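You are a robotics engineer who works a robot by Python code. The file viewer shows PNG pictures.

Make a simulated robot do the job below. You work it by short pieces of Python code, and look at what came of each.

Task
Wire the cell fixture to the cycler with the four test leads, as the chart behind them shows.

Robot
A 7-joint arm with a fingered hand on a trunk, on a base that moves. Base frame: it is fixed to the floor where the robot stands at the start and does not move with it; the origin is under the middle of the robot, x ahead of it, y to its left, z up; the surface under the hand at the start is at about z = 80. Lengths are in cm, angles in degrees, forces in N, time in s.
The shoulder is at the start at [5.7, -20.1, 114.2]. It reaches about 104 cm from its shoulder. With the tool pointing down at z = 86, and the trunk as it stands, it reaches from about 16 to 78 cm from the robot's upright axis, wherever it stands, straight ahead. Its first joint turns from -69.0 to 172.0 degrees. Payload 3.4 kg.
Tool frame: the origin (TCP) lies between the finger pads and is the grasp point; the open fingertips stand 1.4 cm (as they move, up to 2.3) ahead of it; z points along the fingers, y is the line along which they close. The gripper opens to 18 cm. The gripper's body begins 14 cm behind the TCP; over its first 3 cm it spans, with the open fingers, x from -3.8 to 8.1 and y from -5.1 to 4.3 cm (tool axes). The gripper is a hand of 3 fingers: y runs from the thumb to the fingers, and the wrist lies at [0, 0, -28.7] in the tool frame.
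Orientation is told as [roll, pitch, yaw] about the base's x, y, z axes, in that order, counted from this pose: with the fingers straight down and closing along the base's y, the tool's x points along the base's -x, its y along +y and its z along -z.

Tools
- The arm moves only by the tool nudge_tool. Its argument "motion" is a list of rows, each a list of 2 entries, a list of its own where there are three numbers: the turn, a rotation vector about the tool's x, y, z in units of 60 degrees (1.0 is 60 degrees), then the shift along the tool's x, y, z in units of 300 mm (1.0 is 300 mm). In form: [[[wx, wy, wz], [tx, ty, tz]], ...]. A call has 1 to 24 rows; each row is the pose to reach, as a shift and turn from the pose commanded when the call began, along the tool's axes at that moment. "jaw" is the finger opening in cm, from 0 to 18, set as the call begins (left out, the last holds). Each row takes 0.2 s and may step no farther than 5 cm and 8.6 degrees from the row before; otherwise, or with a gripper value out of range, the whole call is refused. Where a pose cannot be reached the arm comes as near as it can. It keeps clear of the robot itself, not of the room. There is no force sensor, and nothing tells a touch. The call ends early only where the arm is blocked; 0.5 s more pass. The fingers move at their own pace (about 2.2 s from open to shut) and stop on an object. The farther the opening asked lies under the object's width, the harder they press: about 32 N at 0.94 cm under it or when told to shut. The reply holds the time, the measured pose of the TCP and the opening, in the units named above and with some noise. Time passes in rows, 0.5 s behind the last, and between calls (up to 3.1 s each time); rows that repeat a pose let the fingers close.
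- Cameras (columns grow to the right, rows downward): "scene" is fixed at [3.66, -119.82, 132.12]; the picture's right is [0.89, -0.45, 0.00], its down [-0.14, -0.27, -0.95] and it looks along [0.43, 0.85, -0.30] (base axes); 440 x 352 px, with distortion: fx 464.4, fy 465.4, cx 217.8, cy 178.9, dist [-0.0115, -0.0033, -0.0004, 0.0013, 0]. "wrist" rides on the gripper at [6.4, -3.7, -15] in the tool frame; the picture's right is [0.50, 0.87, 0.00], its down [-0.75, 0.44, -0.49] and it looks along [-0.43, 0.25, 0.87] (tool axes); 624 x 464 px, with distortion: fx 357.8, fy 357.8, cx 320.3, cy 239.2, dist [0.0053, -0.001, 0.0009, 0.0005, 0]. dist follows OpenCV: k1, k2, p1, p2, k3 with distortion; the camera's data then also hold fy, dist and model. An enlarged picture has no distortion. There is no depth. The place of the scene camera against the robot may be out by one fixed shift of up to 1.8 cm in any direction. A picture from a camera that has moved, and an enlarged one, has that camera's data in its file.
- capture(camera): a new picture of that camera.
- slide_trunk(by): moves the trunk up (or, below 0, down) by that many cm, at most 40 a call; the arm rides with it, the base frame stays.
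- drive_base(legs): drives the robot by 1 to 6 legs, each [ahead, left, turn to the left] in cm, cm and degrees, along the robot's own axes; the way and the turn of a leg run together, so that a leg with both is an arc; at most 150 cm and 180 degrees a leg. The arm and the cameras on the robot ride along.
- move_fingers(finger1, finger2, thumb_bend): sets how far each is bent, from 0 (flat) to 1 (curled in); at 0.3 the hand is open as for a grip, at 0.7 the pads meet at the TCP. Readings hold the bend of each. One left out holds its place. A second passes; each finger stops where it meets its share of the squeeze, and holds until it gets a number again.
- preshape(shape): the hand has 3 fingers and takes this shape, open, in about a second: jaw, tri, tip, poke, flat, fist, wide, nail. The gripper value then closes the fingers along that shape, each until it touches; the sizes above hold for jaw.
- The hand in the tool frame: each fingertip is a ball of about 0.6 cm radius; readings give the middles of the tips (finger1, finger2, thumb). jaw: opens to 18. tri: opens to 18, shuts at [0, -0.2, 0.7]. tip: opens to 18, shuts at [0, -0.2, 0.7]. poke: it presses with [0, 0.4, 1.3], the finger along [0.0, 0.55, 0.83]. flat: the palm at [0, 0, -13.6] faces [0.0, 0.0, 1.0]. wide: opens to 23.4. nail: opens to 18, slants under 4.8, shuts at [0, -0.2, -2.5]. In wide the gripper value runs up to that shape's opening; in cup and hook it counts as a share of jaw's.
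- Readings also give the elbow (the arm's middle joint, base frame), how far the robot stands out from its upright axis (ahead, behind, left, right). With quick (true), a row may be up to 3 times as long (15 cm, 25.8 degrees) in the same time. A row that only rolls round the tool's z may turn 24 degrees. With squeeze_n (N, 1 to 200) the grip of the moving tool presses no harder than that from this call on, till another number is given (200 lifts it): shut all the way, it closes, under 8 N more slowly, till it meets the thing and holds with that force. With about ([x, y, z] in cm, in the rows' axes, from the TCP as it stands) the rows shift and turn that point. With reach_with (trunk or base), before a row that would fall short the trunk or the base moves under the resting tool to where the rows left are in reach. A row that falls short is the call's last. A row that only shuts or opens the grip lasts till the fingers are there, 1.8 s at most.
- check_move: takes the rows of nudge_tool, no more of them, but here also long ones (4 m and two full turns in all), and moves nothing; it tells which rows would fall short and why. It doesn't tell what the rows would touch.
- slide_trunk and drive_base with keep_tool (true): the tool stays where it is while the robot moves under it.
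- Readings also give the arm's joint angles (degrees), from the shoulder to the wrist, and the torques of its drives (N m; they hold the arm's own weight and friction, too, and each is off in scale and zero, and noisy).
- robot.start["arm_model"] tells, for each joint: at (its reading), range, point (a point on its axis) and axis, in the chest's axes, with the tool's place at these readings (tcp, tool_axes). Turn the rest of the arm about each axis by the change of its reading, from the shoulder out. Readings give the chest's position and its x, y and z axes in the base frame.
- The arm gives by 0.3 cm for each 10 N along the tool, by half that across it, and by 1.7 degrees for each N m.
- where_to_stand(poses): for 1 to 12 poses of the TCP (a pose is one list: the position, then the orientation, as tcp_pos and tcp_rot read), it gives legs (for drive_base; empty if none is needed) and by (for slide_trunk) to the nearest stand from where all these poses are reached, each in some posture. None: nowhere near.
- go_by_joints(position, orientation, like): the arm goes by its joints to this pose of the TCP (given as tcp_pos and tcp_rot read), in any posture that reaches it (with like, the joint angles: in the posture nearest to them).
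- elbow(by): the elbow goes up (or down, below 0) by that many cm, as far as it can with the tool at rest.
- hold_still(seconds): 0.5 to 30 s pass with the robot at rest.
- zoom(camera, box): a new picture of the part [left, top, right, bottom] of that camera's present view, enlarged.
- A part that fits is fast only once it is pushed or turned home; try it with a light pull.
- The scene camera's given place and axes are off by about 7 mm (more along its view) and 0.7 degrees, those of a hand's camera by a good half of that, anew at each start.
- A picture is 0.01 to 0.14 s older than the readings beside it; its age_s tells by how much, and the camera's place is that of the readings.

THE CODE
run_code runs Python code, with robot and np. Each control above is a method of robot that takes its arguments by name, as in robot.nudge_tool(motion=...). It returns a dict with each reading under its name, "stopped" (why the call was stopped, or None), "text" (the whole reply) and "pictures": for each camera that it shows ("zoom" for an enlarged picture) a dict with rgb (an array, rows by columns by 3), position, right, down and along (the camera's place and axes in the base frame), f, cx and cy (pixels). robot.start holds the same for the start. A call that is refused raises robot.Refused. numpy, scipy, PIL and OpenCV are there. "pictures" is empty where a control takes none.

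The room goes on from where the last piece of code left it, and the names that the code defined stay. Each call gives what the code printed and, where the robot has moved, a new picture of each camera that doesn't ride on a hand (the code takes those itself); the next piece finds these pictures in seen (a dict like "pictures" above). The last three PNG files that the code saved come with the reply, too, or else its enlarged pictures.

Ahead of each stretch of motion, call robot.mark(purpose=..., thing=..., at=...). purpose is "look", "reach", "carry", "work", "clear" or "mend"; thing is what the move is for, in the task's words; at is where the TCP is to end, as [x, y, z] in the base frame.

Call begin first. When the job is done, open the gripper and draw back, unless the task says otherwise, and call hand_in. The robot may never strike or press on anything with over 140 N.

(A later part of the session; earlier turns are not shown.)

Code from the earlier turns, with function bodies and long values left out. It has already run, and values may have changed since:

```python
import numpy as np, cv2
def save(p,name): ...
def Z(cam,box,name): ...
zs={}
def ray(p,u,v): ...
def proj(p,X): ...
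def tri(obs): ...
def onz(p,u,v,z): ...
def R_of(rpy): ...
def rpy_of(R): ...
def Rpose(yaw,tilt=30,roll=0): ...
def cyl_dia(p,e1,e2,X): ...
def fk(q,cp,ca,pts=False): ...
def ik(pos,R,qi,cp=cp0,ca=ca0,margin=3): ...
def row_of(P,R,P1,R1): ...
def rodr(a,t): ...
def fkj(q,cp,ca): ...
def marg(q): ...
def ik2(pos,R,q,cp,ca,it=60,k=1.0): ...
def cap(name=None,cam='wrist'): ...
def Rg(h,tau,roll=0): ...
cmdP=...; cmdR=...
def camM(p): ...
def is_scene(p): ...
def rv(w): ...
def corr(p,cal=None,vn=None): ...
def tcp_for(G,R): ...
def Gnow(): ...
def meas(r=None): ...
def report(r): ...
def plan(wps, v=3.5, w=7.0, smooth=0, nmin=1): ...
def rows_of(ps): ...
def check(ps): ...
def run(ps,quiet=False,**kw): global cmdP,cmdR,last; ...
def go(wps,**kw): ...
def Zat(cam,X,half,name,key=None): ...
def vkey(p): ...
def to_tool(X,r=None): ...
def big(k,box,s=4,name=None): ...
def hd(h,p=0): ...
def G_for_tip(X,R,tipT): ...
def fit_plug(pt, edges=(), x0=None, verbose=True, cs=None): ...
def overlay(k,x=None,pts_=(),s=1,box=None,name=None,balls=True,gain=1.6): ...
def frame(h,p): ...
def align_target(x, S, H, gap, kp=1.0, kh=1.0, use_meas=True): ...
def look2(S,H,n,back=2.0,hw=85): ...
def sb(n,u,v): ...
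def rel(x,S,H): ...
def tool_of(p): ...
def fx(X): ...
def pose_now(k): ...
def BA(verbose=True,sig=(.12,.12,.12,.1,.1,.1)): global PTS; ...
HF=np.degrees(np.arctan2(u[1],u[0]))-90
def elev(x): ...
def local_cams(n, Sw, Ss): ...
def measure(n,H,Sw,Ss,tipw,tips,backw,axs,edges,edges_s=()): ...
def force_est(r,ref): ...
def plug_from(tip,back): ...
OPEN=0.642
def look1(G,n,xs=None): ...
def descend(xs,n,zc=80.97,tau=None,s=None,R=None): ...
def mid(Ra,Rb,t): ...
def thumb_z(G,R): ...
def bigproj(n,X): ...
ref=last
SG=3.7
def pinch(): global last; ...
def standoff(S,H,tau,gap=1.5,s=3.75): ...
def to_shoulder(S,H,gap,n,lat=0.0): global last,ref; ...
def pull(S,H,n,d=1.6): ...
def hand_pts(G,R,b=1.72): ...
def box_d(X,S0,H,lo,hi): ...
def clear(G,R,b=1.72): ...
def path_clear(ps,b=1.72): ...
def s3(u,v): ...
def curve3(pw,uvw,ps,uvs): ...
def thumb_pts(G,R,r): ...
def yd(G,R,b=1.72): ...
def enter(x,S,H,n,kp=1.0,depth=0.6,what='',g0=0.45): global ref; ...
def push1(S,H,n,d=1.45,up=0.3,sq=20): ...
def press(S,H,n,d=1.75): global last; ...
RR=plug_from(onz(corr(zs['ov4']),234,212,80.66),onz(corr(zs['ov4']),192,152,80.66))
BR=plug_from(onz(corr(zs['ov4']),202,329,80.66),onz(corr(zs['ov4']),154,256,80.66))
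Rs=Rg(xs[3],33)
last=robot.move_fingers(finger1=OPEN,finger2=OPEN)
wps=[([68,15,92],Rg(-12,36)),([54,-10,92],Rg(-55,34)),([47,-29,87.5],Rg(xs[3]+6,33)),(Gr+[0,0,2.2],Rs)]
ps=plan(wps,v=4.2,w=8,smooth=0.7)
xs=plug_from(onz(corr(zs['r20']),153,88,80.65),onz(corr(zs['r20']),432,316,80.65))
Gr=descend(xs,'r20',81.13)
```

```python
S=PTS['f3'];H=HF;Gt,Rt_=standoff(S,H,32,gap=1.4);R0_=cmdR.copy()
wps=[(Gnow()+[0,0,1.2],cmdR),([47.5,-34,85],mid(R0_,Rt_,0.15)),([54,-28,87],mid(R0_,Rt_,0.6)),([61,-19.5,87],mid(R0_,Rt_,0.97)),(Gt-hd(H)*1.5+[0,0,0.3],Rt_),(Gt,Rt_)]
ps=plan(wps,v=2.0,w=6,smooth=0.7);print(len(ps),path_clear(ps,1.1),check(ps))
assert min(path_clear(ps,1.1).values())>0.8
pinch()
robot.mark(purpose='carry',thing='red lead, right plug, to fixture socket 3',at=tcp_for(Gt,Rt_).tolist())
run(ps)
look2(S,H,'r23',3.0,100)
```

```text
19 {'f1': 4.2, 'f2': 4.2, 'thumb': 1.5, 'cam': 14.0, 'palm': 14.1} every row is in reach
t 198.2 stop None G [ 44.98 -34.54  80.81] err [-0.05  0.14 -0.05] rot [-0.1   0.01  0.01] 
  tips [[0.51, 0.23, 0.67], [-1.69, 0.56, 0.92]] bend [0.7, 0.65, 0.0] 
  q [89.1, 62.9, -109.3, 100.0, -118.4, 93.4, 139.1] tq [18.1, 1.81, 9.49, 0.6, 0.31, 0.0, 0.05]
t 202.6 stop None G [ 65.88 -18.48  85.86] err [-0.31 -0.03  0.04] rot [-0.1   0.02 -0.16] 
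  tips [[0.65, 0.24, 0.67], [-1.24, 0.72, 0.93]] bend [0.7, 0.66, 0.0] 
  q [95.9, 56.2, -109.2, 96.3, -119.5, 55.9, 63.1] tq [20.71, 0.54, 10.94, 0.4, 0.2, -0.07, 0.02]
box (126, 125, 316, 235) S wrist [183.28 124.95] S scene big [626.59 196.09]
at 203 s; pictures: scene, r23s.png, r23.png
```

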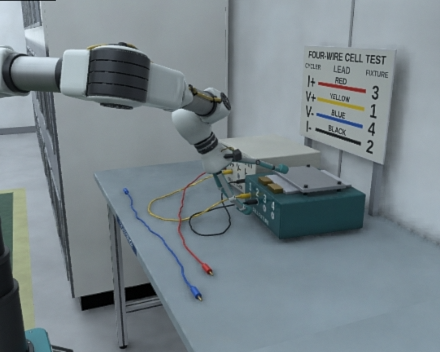

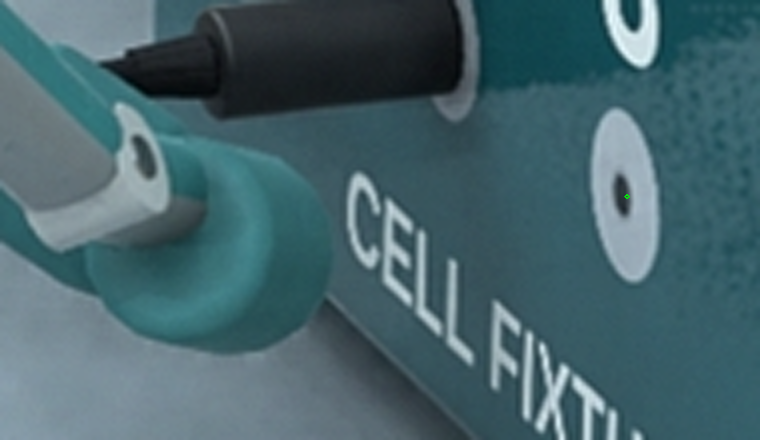

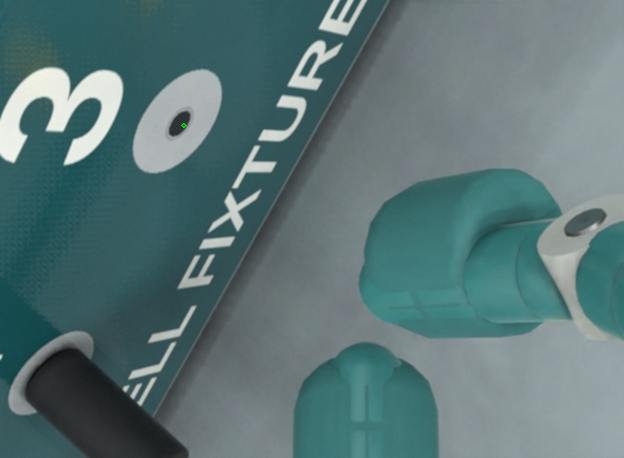

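```python
def pinch():
    global last
    last=robot.move_fingers(finger1=0.70,finger2=0.70);report(last)
    t=np.array(last['fingertips'][:2]);hw=(t[0,0]-t[1,0])/2
    assert 0.97<hw<1.2 and t[:,2].max()<1.08 and t[:,2].min()>0.8 and np.abs(t[:,0]).min()>0.8,('odd grip',t)
zs['ov5']=Z('scene',[170,240,244,300],'ov5.png')
```

```text
at 203 s; pictures: ov5.png
```

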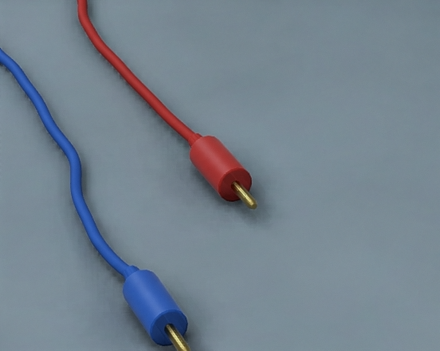

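```python
xs=plug_from(onz(corr(zs['ov5']),254,206,80.68),onz(corr(zs['ov5']),195,138,80.68));print(xs)
Rs=Rg(xs[3],33);Gr=xs[:3]-hd(xs[3])*SG;Gr[2]=80.95
robot.mark(purpose='mend',thing='red lead, right plug',at=tcp_for(Gr,Rs).tolist())
last=robot.move_fingers(finger1=OPEN,finger2=OPEN);print(last['fingertips'])
R0_=cmdR.copy()
wps=[([61,-21,88],mid(R0_,Rs,0.1)),([49,-31,87],mid(R0_,Rs,0.85)),(Gr+[0,0,2.2],Rs)]
ps=plan(wps,v=3.5,w=8,smooth=0.6);print(len(ps),path_clear(ps),check(ps))
assert min(path_clear(ps).values())>0.9
run(ps,squeeze_n=12)
look1(Gr,'r24',xs)
```

```text
[ 45.89 -38.03  80.63 -93.55   0.  ]
[[1.73, 0.95, 0.7], [-1.73, 0.93, 0.75], [0.02, -13.85, -1.45]]
13 {'f1': 5.8, 'f2': 5.7, 'thumb': 2.7, 'cam': 15.4, 'palm': 15.4} every row is in reach
t 206.8 stop None G [ 45.83 -34.41  83.28] err [-0.28 -0.08  0.13] rot [0.21 0.19 0.15] 
  tips [[1.78, 1.0, 0.67], [-1.73, 0.93, 0.75]] bend [0.64, 0.64, 0.0] 
  q [89.3, 63.8, -106.6, 101.3, -119.2, 94.8, 134.9] tq [18.86, 2.34, 10.43, 1.25, 0.48, 0.53, -0.07]
G read [ 45.83 -34.41  83.28] G pic [ 45.77 -34.38  83.24] G cmd [ 46.12 -34.34  83.15]
at 207 s; pictures: scene, r24.png, r24s.png, r24_o.png
```

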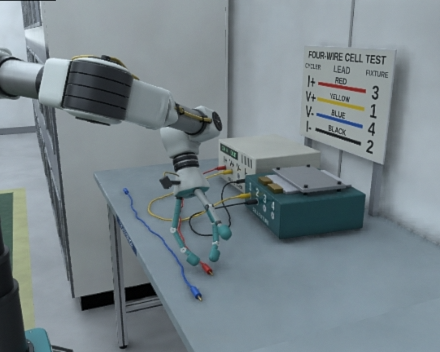

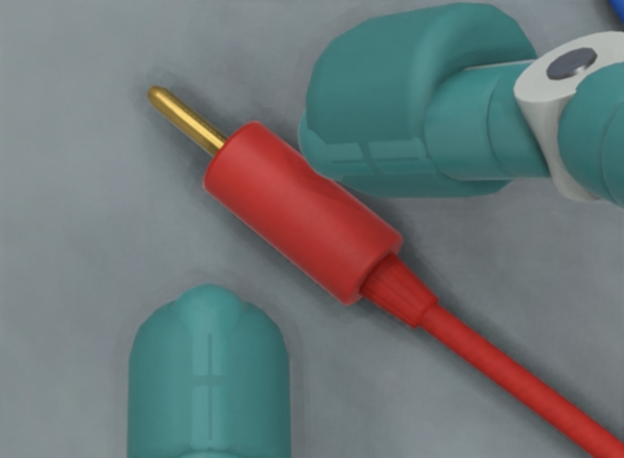

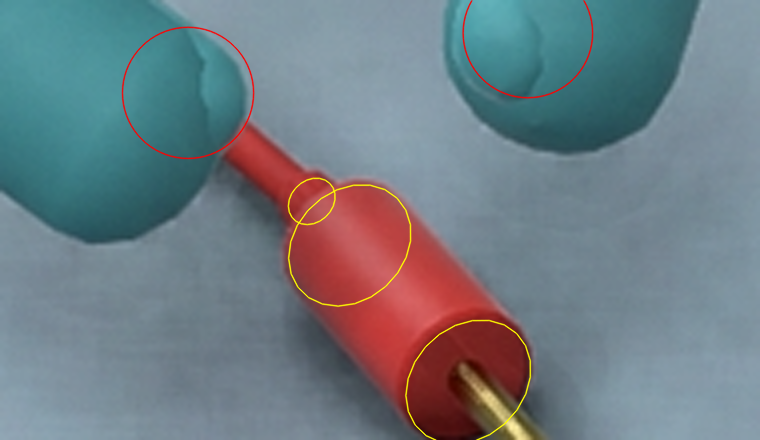

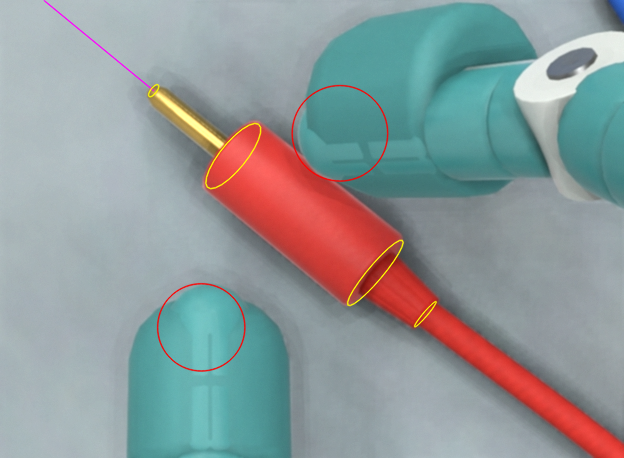

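```python
Gc=Gr+[0.12,0.03,0];Gc[2]=80.97
go([(Gc+[0,0,1.2],Rs),(Gc,Rs)],v=0.6)
look1(Gr,'r25',xs)
```

```text
t 208.3 stop None G [ 46.23 -34.16  81.07] err [-0.    0.14  0.1 ] rot [0.21 0.19 0.15] 
  tips [[1.78, 1.0, 0.67], [-1.73, 0.93, 0.75]] bend [0.64, 0.64, 0.0] 
  q [87.0, 62.2, -106.9, 99.3, -120.1, 92.8, 135.8] tq [18.3, 2.87, 9.53, 1.09, 0.34, 0.37, -0.01]
G read [ 46.23 -34.16  81.07] G pic [ 46.19 -34.21  81.03] G cmd [ 46.24 -34.31  80.97]
at 208 s; pictures: scene, r25.png, r25s.png, r25_o.png
```

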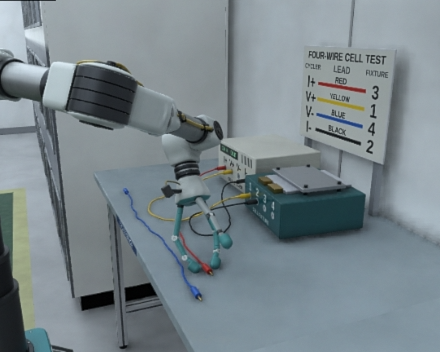

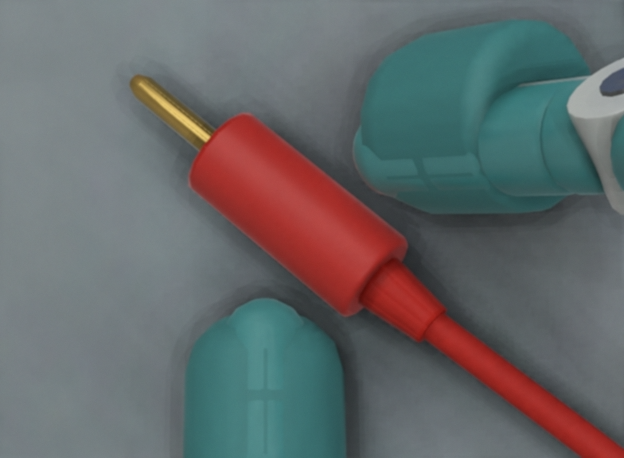

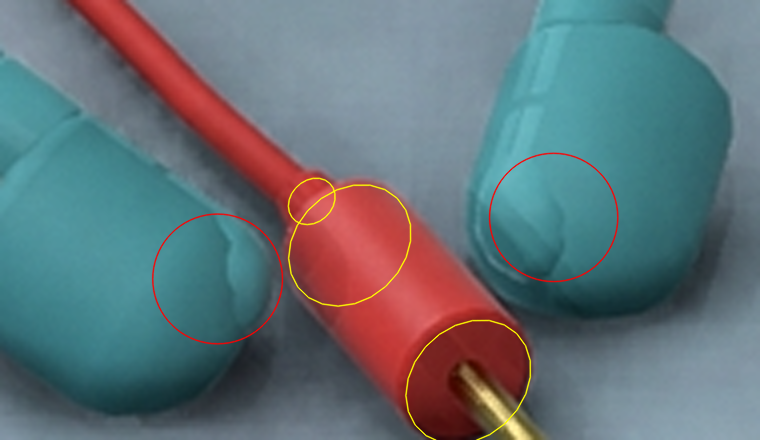

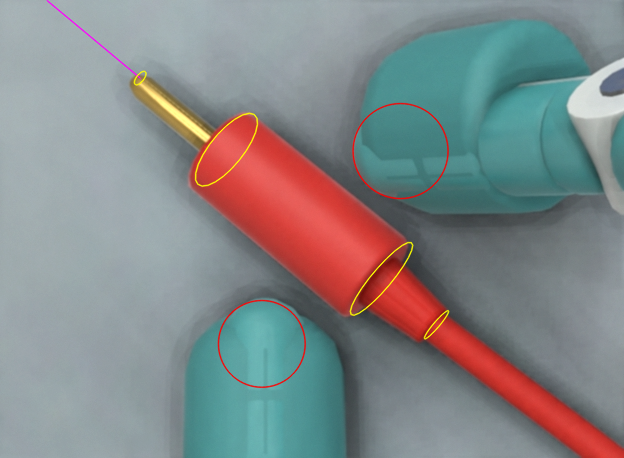

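```python
go([(Gnow()+[0,-0.1,-0.09],cmdR)],v=0.3)
pinch()
look1(Gr,'r26')
```

```text
t 208.8 stop None G [ 46.2  -34.36  80.98] err [-0.03  0.04  0.1 ] rot [0.21 0.19 0.15] 
  tips [[1.78, 1.0, 0.67], [-1.73, 0.93, 0.75]] bend [0.64, 0.64, 0.0] 
  q [86.8, 62.2, -106.9, 99.2, -120.2, 92.6, 135.7] tq [18.43, 1.97, 9.82, 0.64, 0.31, 0.35, 0.07]
t 210.0 stop None G [ 46.2  -34.34  80.97] err [-0.03  0.06  0.09] rot [0.21 0.19 0.15] 
  tips [[1.27, 0.7, 0.97], [-0.76, 0.34, 0.82]] bend [0.66, 0.69, 0.0] 
  q [86.8, 62.2, -106.9, 99.2, -120.2, 92.6, 135.7] tq [18.87, 2.8, 9.46, 0.42, 0.47, 0.44, -0.03]
Traceback (most recent call last):
  File "code137", line 3, in <module>
    pinch()
    ~~~~~^^
  File "code134", line 6, in pinch
    assert 0.97<hw<1.2 and t[:,2].max()<1.08 and t[:,2].min()>0.8 and np.abs(t[:,0]).min()>0.8,('odd grip',t)
           ^^^^^^^^^^^^^^^^^^^^^^^^^^^^^^^^^^^^^^^^^^^^^^^^^^^^^^^^^^^^^^^^^^^^^^^^^^^^^^^^^^^
AssertionError: ('odd grip', array([[ 1.27,  0.7 ,  0.97],
       [-0.76,  0.34,  0.82]]))
at 210 s; pictures: scene
```

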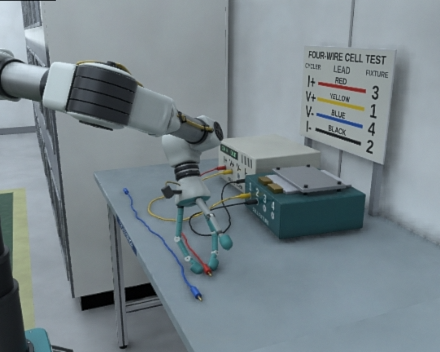

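```python
look1(Gr,'r26')
```

```text
G read [ 46.2  -34.34  80.97] G pic [ 46.19 -34.28  80.84] G cmd [ 46.24 -34.41  80.88]
at 210 s; pictures: r26.png, r26s.png, r26_o.png
```

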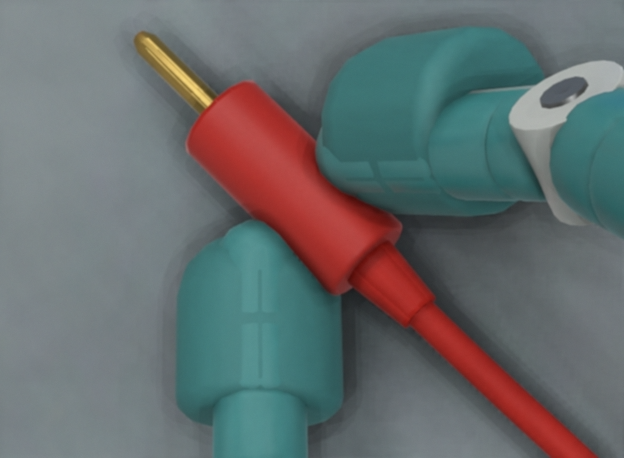

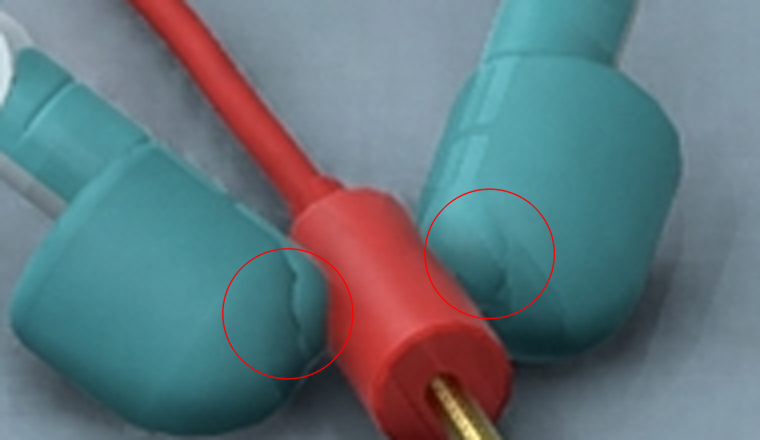

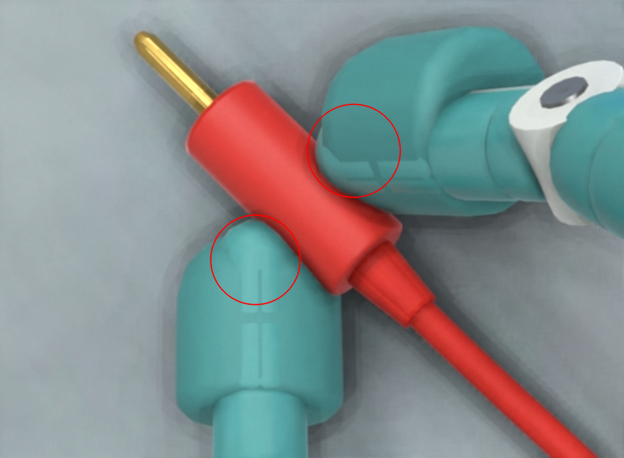

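```python
t0=np.array(last['fingertips'][:2])
S=PTS['f3'];H=HF;Gt,Rt_=standoff(S,H,32,gap=1.4);Rt_=Rg(H+6,32);Gt=Gt+np.cross([0,0,1],hd(H))*0.25;R0_=cmdR.copy()
robot.mark(purpose='carry',thing='red lead, right plug, to fixture socket 3',at=tcp_for(Gt,Rt_).tolist())
go([(Gnow()+[0.3,0.2,2.5],cmdR)],v=0.9)
look1(Gnow(),'r27')
```

```text
t 211.2 stop None G [ 46.47 -34.11  83.45] err [-0.06  0.1   0.07] rot [0.11 0.19 0.25] 
  tips [[1.26, 0.9, 0.94], [-0.74, 0.27, 0.79]] bend [0.65, 0.69, 0.0] 
  q [90.2, 62.7, -107.5, 100.3, -118.5, 94.5, 134.8] tq [18.91, 1.55, 10.2, 0.04, 0.45, 0.55, -0.01]
G read [ 46.47 -34.11  83.45] G pic [ 46.4  -34.09  83.31] G cmd [ 46.54 -34.21  83.38]
at 211 s; pictures: scene, r27.png, r27s.png, r27_o.png
```

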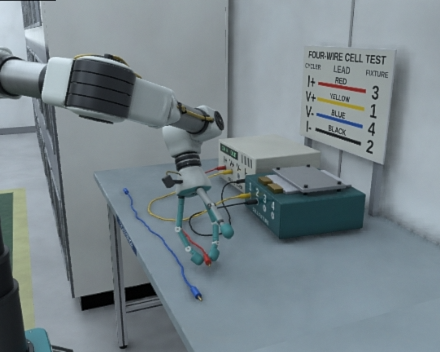

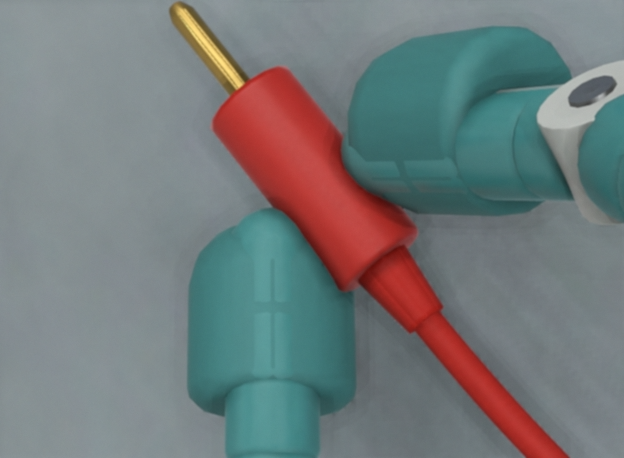

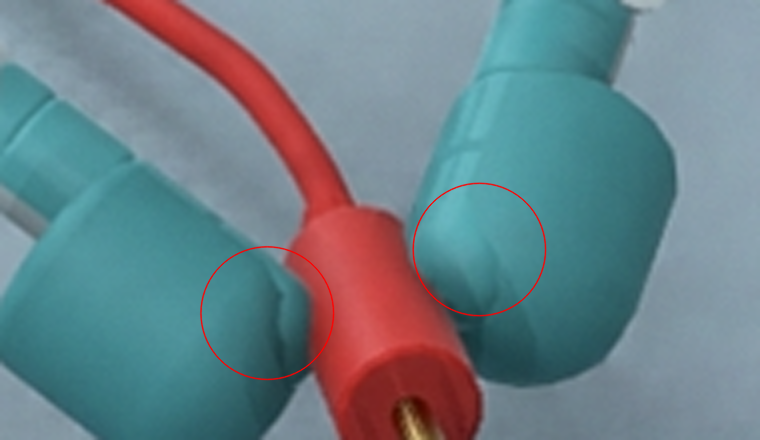

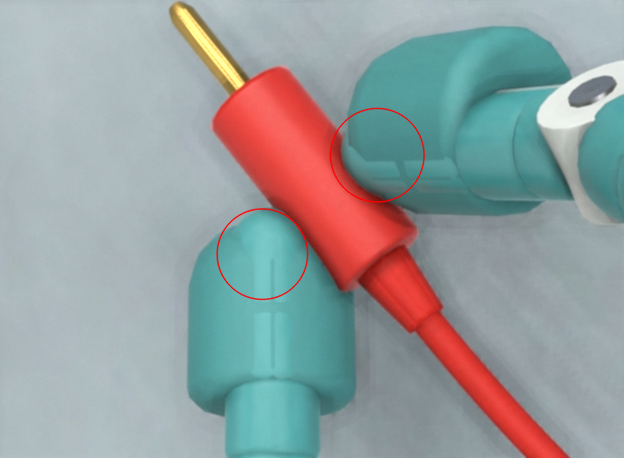

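```python
x=fit_plug([('r27',177,5,0),('r27',428,319,5.8),('r27s',*sb('r27s',410,412),1.8),('r27s',*sb('r27s',328,205),None)],[('r27',215,130,.65),('r27',340,289,.65),('r27',290,70,.65),('r27',416,229,.65),('r27s',*sb('r27s',478,372),.65),('r27s',*sb('r27s',405,228),.65)]);elev(x)
Gt,Rt_=align_target(x,S,H,1.5,kp=0.0);R0_=cmdR.copy();print(Gt,rpy_of(Rt_))
wps=[([48,-33,85.5],mid(R0_,Rt_,0.12)),([54,-27.5,86.8],mid(R0_,Rt_,0.55)),([61,-19.3,86.8],mid(R0_,Rt_,0.97)),(Gt-hd(H)*1.5+[0,0,0.3],Rt_),(Gt,Rt_)]
ps=plan(wps,v=1.8,w=6,smooth=0.7);print(len(ps),path_clear(ps,1.1),check(ps))
assert min(path_clear(ps,1.1).values())>0.8
run(ps)
look2(S,H,'r28',3.0,100)
```

```text
tip [ 45.19 -37.89  83.02] heading -105.9 pitch 0.7 rms 0.029
  ball along 3.69 left -1.03 up 0.21
  ball along 3.68 left 1.02 up 0.67
[ 65.89 -18.19  86.06] [-33.     0.    92.18]
20 {'f1': 4.3, 'f2': 4.8, 'thumb': 2.3, 'cam': 13.6, 'palm': 14.4} every row is in reach
t 215.7 stop None G [ 65.85 -18.32  86.13] err [-0.04 -0.13  0.07] rot [ 0.21 -0.19 -0.18] 
  tips [[1.25, 1.01, 1.03], [-0.74, 0.27, 0.79]] bend [0.65, 0.69, 0.0] 
  q [96.1, 60.0, -111.1, 96.1, -114.9, 46.5, 46.8] tq [19.57, -1.32, 11.44, 0.13, 0.39, -0.31, 0.08]
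box (126, 125, 316, 235) S wrist [205.98  94.78] S scene big [626.59 196.09]
at 216 s; pictures: scene, r28s.png, r28.png
```

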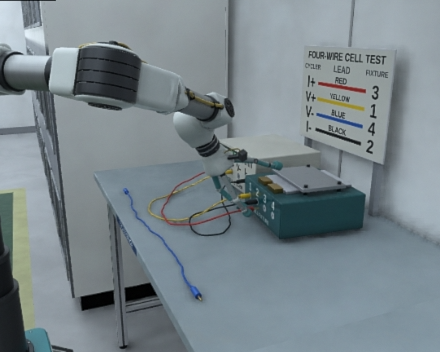

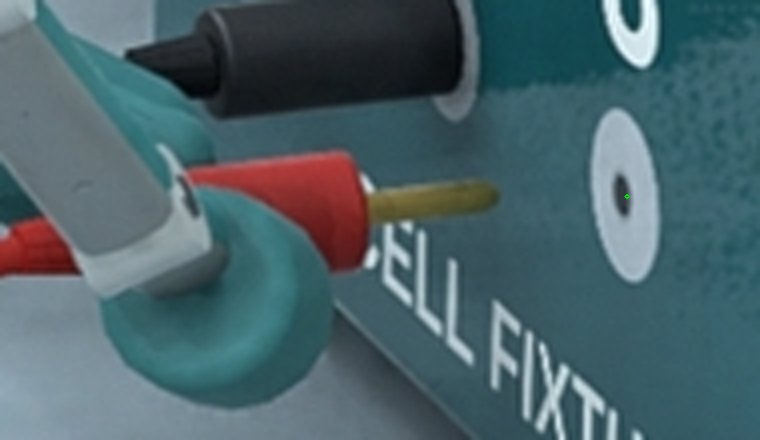

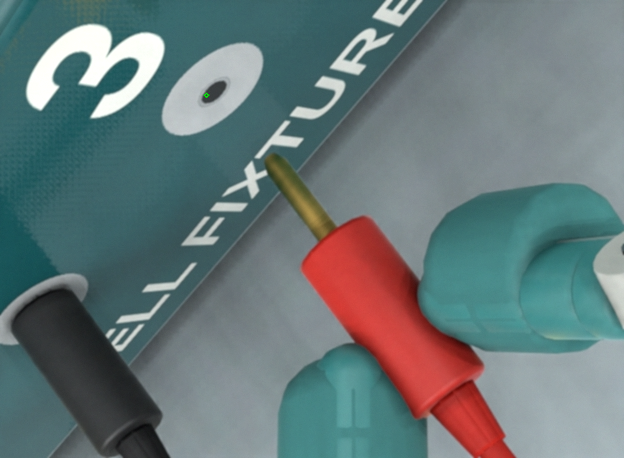

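```python
S,x=measure('r28',H,(214,92),(622,195.5),(270,156),(500,194),(488,447),[(369,208),(8,250)],[(304,268),(414,413),(369,217),(482,360)],[(345,152),(350,270),(200,168)])
```

```text
tip [ 69.5  -19.41  85.98] heading -11.5 pitch 0.4 rms 0.015
gap 1.60 left -0.18 up 0.27  dyaw -1.4 pitch 0.4
  ball along 3.51 left -0.88 up -0.23
  ball along 3.50 left 1.17 up 0.38
at 216 s; pictures: none, as the robot has not moved
```

```python
g,R_=align_target(x,S,H,0.4,0.0,1.0,False)
robot.mark(purpose='work',thing='red lead, right plug, into fixture socket 3',at=(cmdP+hd(H)*3.4).tolist())
go([(g,R_)],v=0.45,w=2)
look2(S,H,'r29',3.0,100)
```

```text
t 216.8 stop None G [ 67.14 -18.17  85.94] err [0.06 0.14 0.15] rot [ 0.21 -0.09  0.14] 
  tips [[1.25, 1.01, 1.03], [-0.74, 0.27, 0.79]] bend [0.65, 0.69, 0.0] 
  q [95.3, 58.9, -110.8, 92.9, -112.0, 44.8, 42.3] tq [20.04, -0.4, 11.26, -0.35, 0.45, -0.31, -0.04]
box (125, 125, 315, 235) S wrist [203.35  83.89] S scene big [626.27 195.61]
at 217 s; pictures: scene, r29s.png, r29.png
```

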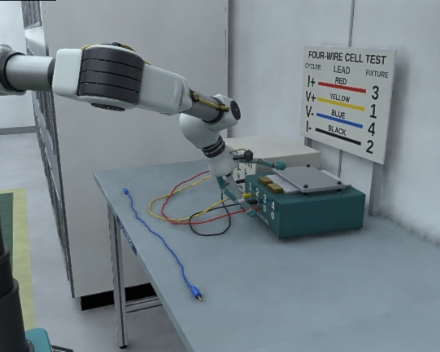

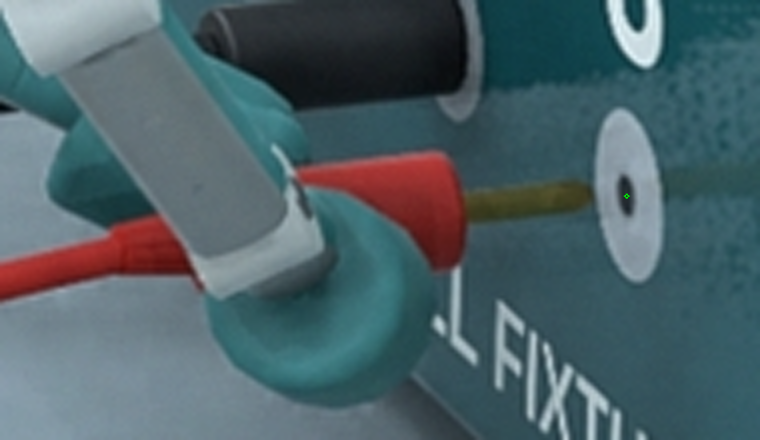

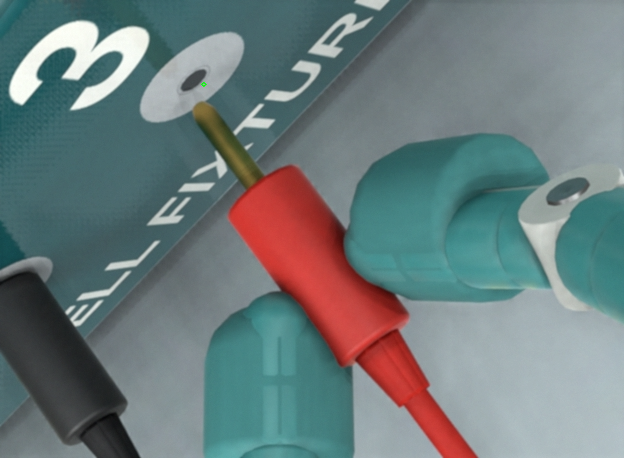

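```python
S,x=measure('r29',H,(194,80),(626,195.5),(198,105),(594,193),(415,396),[(467,208),(115,250)],[(231,217),(340,363),(296,166),(408,310)],[(440,152),(445,270),(300,167)])
e=x[:3]-S
assert np.linalg.norm(e-hd(H)*(e@hd(H)))<0.3
enter(x,S,H,'r30',0.0,what='red lead, right plug, into fixture socket 3',g0=0.3)
```

```text
tip [ 70.9  -19.14  85.65] heading -10.3 pitch 0.1 rms 0.015
gap 0.32 left 0.21 up -0.01  dyaw -0.1 pitch 0.1
  ball along 3.58 left -0.94 up -0.11
  ball along 3.58 left 1.11 up 0.50
t 218.2 stop None G [ 67.87 -18.64  85.87] err [-0.08  0.05  0.07] rot [ 0.21 -0.09 -0.01] 
  tips [[1.25, 1.01, 1.03], [-0.74, 0.27, 0.79]] bend [0.65, 0.69, 0.0] 
  q [95.0, 58.3, -110.5, 90.9, -110.7, 44.3, 40.5] tq [21.84, -0.33, 11.46, -0.7, 0.33, -0.21, -0.02]
F [-0.84 -1.02  2.26]
box (129, 124, 319, 234) S wrist [221.57 109.6 ] S scene big [586.67 199.61]
at 218 s; pictures: scene, r30s.png, r30.png
```

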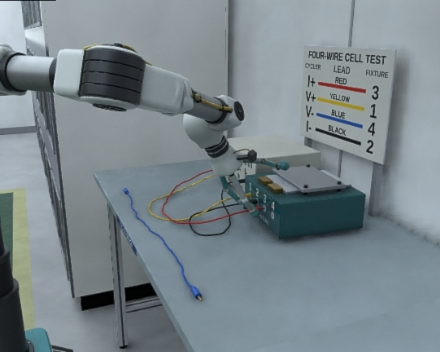

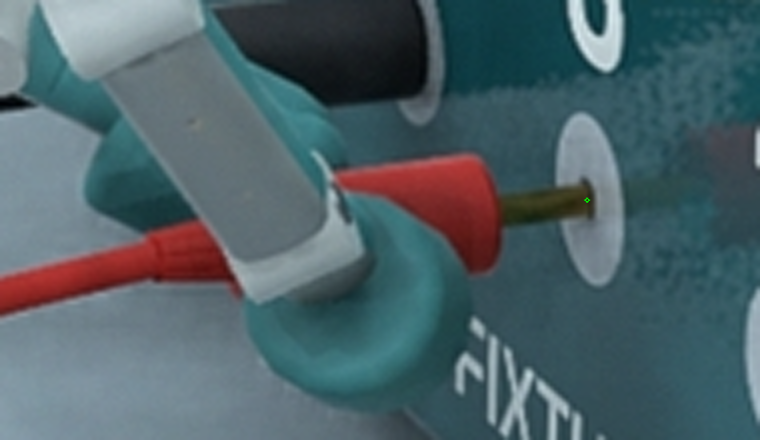

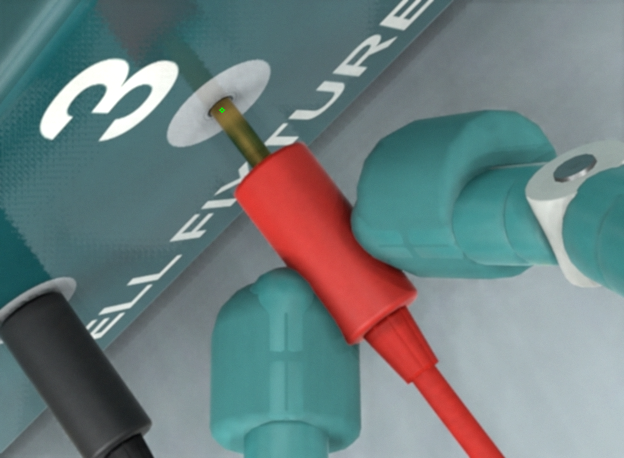

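```python
push1(S,H,'r31',1.5,0.25,16)
```

```text
t 220.1 stop None G [ 69.17 -18.99  86.08] err [-0.24 -0.03  0.03] rot [ 0.08  0.31 -0.01] 
  tips [[1.06, 1.5, 0.88], [-0.84, 0.51, 0.79]] bend [0.65, 0.69, 0.0] 
  q [94.5, 57.0, -109.9, 87.5, -108.1, 44.0, 37.4] tq [23.29, 0.16, 12.63, -2.76, -0.46, -1.11, -0.06]
F [ 5.5  -1.84  1.12]
box (129, 124, 319, 234) S wrist [220.32 106.27] S scene big [586.67 199.61]
at 220 s; pictures: scene, r31s.png, r31.png
```

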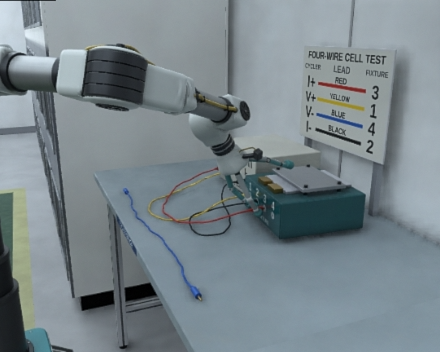

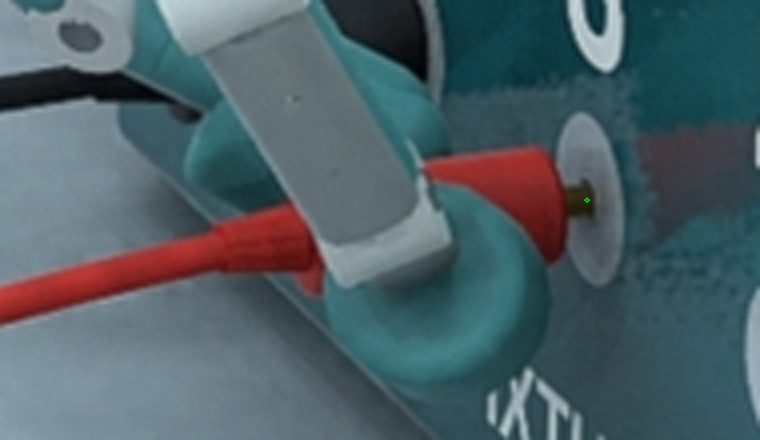

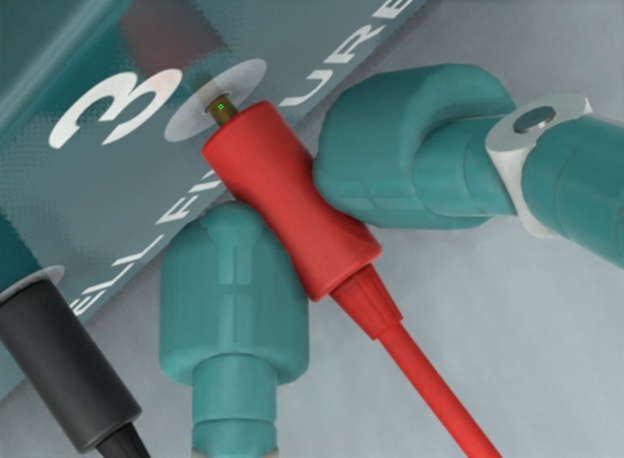

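```python
def to_shoulder(S,H,gap,n,lat=0.0,dz=-0.28):
    global last,ref
    last=robot.move_fingers(finger1=OPEN,finger2=OPEN)
    tau=np.degrees(np.arccos(-cmdR[2,2]))
    Gb=S-hd(H)*(gap+4.02)+[0,0,dz]+np.cross([0,0,1],hd(H))*lat
    go([(Gb,Rg(H,tau))],v=0.8,w=4,squeeze_n=20);ref=last
    look2(S,H,n,3.0,100);pose_now(n)
print(S,PTS['f3']);Sm=(S+PTS['f3'])/2
to_shoulder(Sm,H,0.5,'r32')
```

```text
[ 71.18 -19.4   85.66] [ 71.26 -19.36  85.62]
t 223.1 stop None G [ 66.82 -18.61  85.47] err [ 0.05 -0.03  0.11] rot [-0.06  0.21 -0.06] 
  tips [[1.42, 1.1, 0.77], [-1.67, 0.88, 0.8]] bend [0.65, 0.64, 0.0] 
  q [95.9, 55.1, -110.8, 94.8, -120.3, 53.9, 63.8] tq [21.01, 0.28, 10.46, -0.4, 0.45, 0.01, -0.08]
box (126, 125, 316, 235) S wrist [179.11 119.41] S scene big [624.43 195.85]
G read [ 66.82 -18.61  85.47] G pic [ 66.75 -18.36  85.38] G cmd [ 66.77 -18.58  85.36]
at 223 s; pictures: scene, r32s.png, r32.png
```

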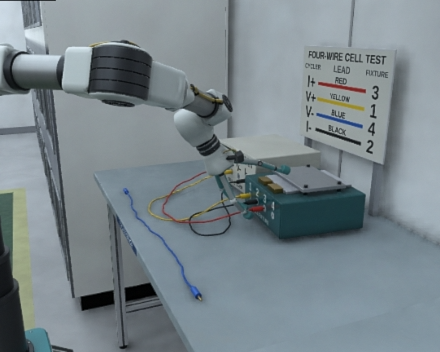

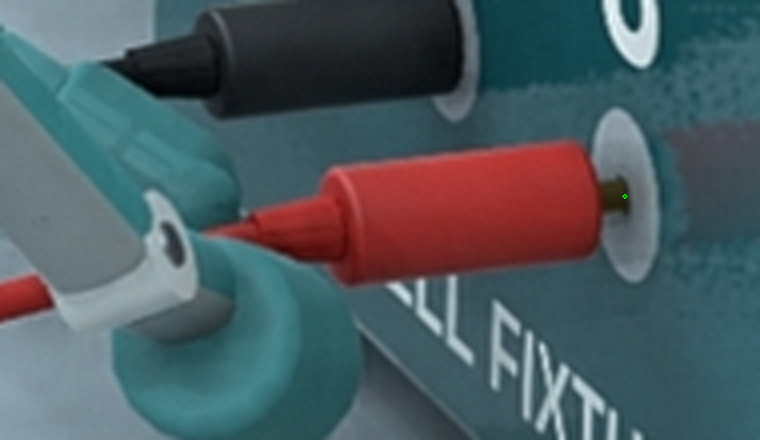

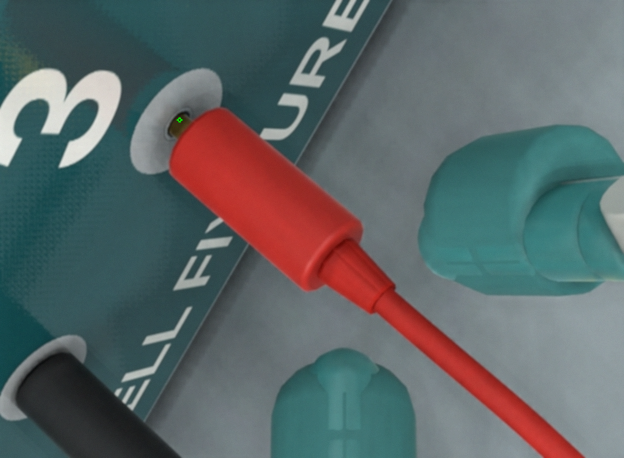

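```python
press(Sm,H,'r33',1.8)
```

```text
t 224.2 stop None G [ 66.62 -18.63  85.33] err [-0.14 -0.05 -0.03] rot [-0.13  0.43  0.04] 
  tips [[0.73, 0.33, 0.78], [-0.68, 0.29, 0.77]] bend [0.69, 0.69, 0.0] 
  q [95.9, 55.2, -110.9, 94.9, -120.1, 53.9, 63.7] tq [23.24, -0.25, 11.76, -0.95, -0.18, -0.41, -0.05]
t 226.3 stop None G [ 67.54 -18.86  85.13] err [-0.98  0.04 -0.28] rot [0.08 1.   0.04] 
  tips [[0.71, 0.21, 0.82], [-0.86, 0.27, 0.73]] bend [0.69, 0.69, 0.0] 
  q [95.2, 54.1, -110.4, 91.5, -118.1, 53.0, 61.0] tq [31.44, 0.71, 17.67, -6.5, -3.16, -2.15, 0.03]
F [16.27 -4.02  6.69]
box (126, 125, 316, 235) S wrist [174.84 114.14] S scene big [624.43 195.85]
at 226 s; pictures: scene, r33s.png, r33.png
```

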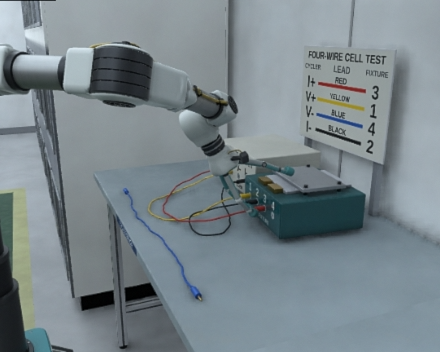

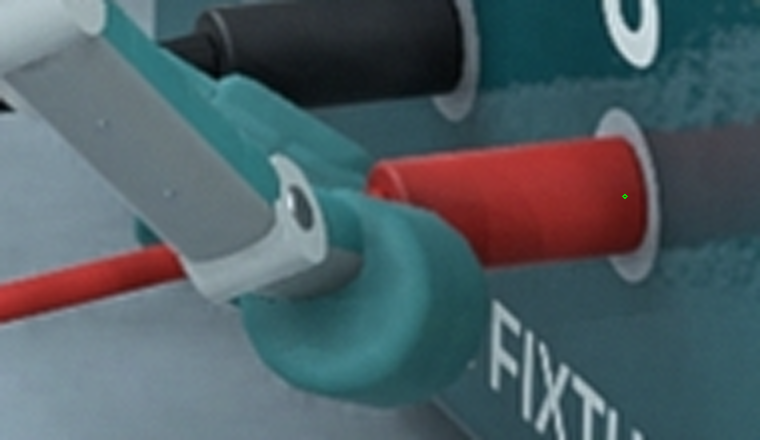

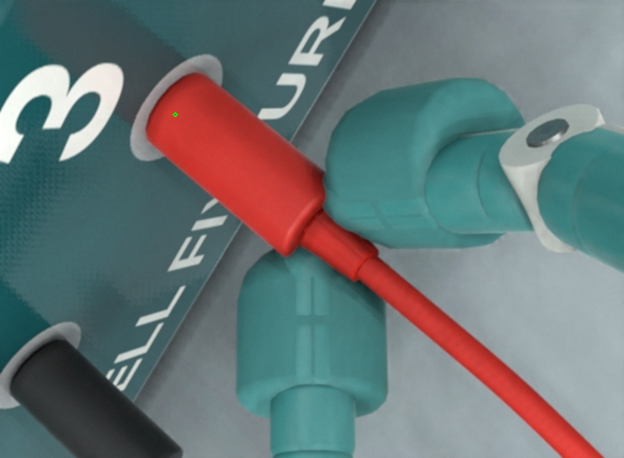

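```python
pull(Sm,H,'r34',1.65)
zs['ov6']=Z('scene',[112,150,272,278],'ov6.png')
```

```text
t 227.8 stop None G [ 66.84 -18.56  85.52] err [-0.08  0.05  0.11] rot [ 0.1  -0.02  0.14] 
  tips [[1.02, 0.92, 0.8], [-0.48, -0.7, 0.47]] bend [0.67, 0.72, 0.0] 
  q [95.3, 55.3, -110.1, 94.8, -120.6, 53.7, 63.6] tq [23.09, 1.73, 11.07, -1.21, -0.4, 0.07, 0.05]
F [ 1.6  -1.97  2.16]
box (126, 125, 316, 235) S wrist [180.47 120.23] S scene big [624.43 195.85]
at 228 s; pictures: scene, r34s.png, r34.png, ov6.png
```

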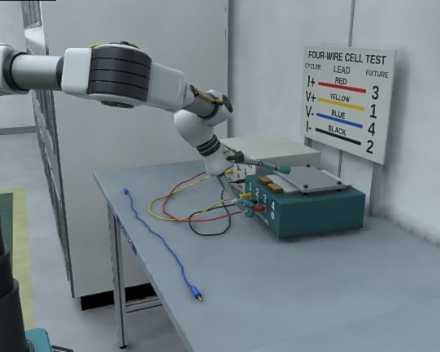

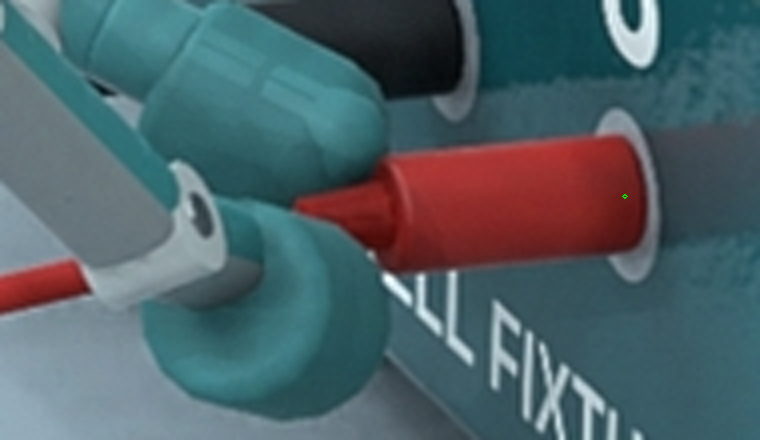

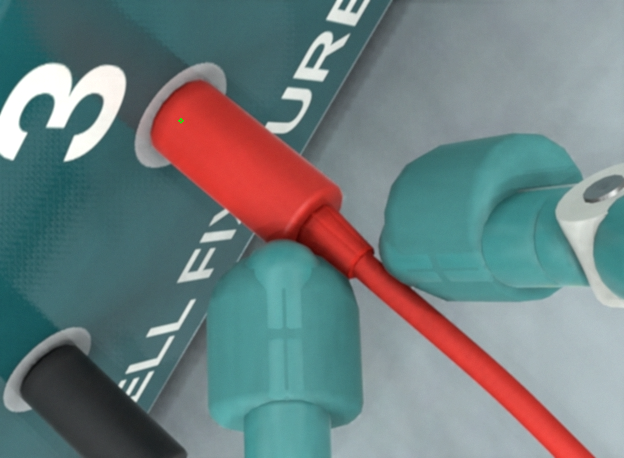

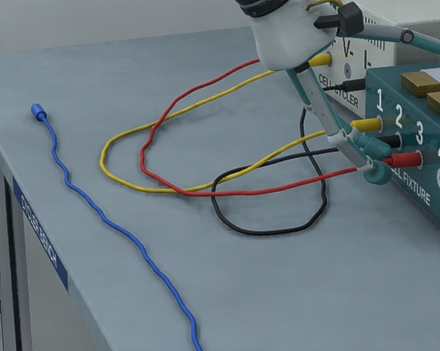

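```python
zs['ov7']=Z('scene',[163,265,237,324],'ov7.png')
overlay('ov7',BR,balls=False,gain=1.2)
xs=BR;Rs=Rg(xs[3],32);Gr=xs[:3]-hd(xs[3])*SG;Gr[2]=80.95;R0_=cmdR.copy()
wps=[(Gnow()+[-0.8,0,3.0],cmdR),([58,-25,90],mid(R0_,Rs,0.3)),([43,-39,87],mid(R0_,Rs,0.92)),(Gr+[0,0,2.2],Rs)]
ps=plan(wps,v=3.5,w=8,smooth=0.6);print(len(ps),path_clear(ps),check(ps))
assert min(path_clear(ps).values())>0.9 and 'every row' in check(ps)
robot.mark(purpose='clear',thing='red lead, right plug',at=(cmdP+[-0.8,0,3.0]).tolist())
last=robot.move_fingers(finger1=OPEN,finger2=OPEN);print(last['fingertips'])
robot.mark(purpose='reach',thing='blue lead, right plug',at=tcp_for(Gr,Rs).tolist())
run(ps,squeeze_n=12)
look1(Gr,'b1',xs)
```

```text
14 {'f1': 4.3, 'f2': 4.3, 'thumb': 2.6, 'cam': 14.8, 'palm': 14.8} every row is in reach
[[1.69, 0.95, 0.8], [-1.76, 0.82, 0.76], [0.02, -13.85, -1.45]]
t 232.2 stop None G [ 39.73 -42.53  83.38] err [ 0.08 -0.13  0.23] rot [ 0.29 -0.13  0.12] 
  tips [[1.69, 0.95, 0.8], [-1.73, 1.02, 0.71]] bend [0.64, 0.64, 0.0] 
  q [90.3, 78.4, -108.2, 105.9, -122.2, 90.4, 128.8] tq [13.12, 1.46, 9.46, 1.23, 0.27, 0.31, 0.05]
G read [ 39.73 -42.53  83.38] G pic [ 39.7  -42.42  83.25] G cmd [ 39.65 -42.4   83.15]
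at 232 s; pictures: scene, b1.png, b1s.png, b1_o.png
```

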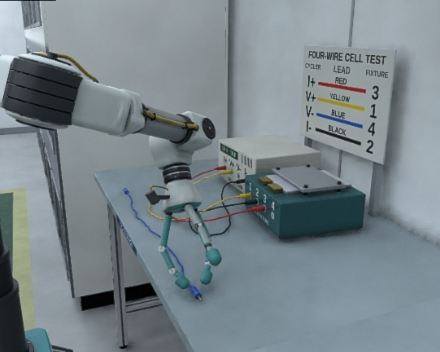

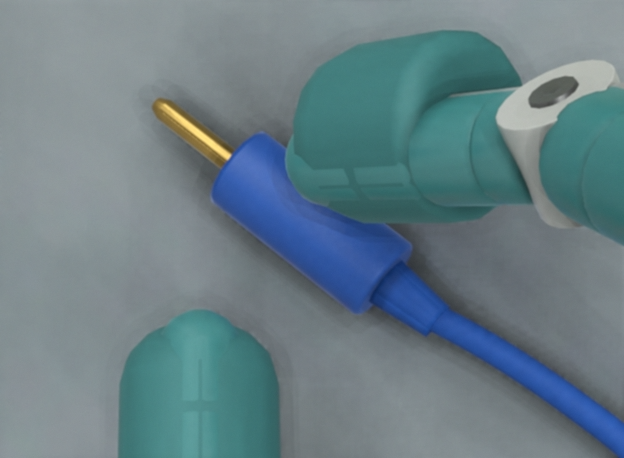

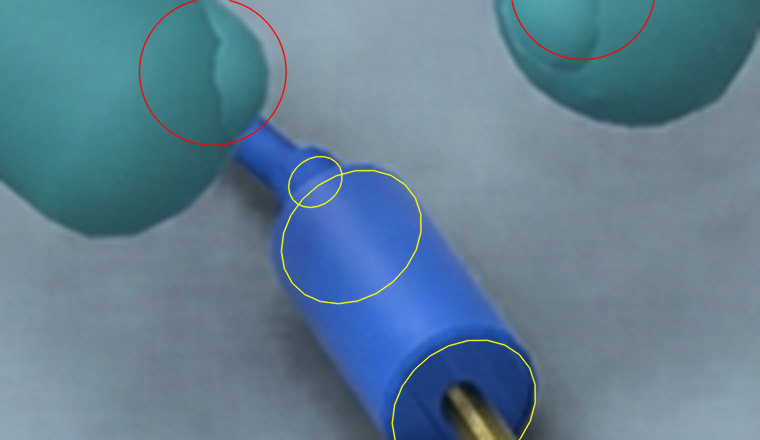

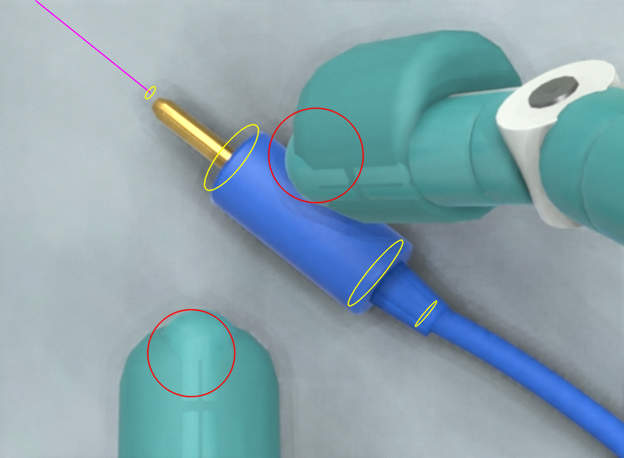

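```python
xs=plug_from(onz(corr(zs['b1']),156,103,80.65),onz(corr(zs['b1']),435,320,80.65));print(xs)
Gr=xs[:3]-hd(xs[3])*SG;Gc=Gr.copy();Gc[:2]+=[-0.03,0.04];Gc[2]=80.9
go([(Gc+[0,0,1.2],Rg(xs[3],32)),(Gc,Rg(xs[3],32))],v=0.6,w=3)
look1(Gr,'b2',xs)
```

```text
[ 39.37 -45.89  80.63 -94.93   0.  ]
t 233.5 stop None G [ 39.65 -42.15  80.94] err [-0.01  0.01  0.04] rot [ 0.3  -0.03 -0.37] 
  tips [[1.69, 0.95, 0.8], [-1.73, 1.02, 0.71]] bend [0.64, 0.64, 0.0] 
  q [87.7, 77.0, -108.9, 104.9, -123.2, 87.9, 130.4] tq [13.45, 1.5, 9.46, 1.16, 0.26, 0.33, 0.02]
G read [ 39.65 -42.15  80.94] G pic [ 39.54 -42.05  80.9 ] G cmd [ 39.66 -42.16  80.9 ]
at 233 s; pictures: scene, b2.png, b2s.png, b2_o.png
```

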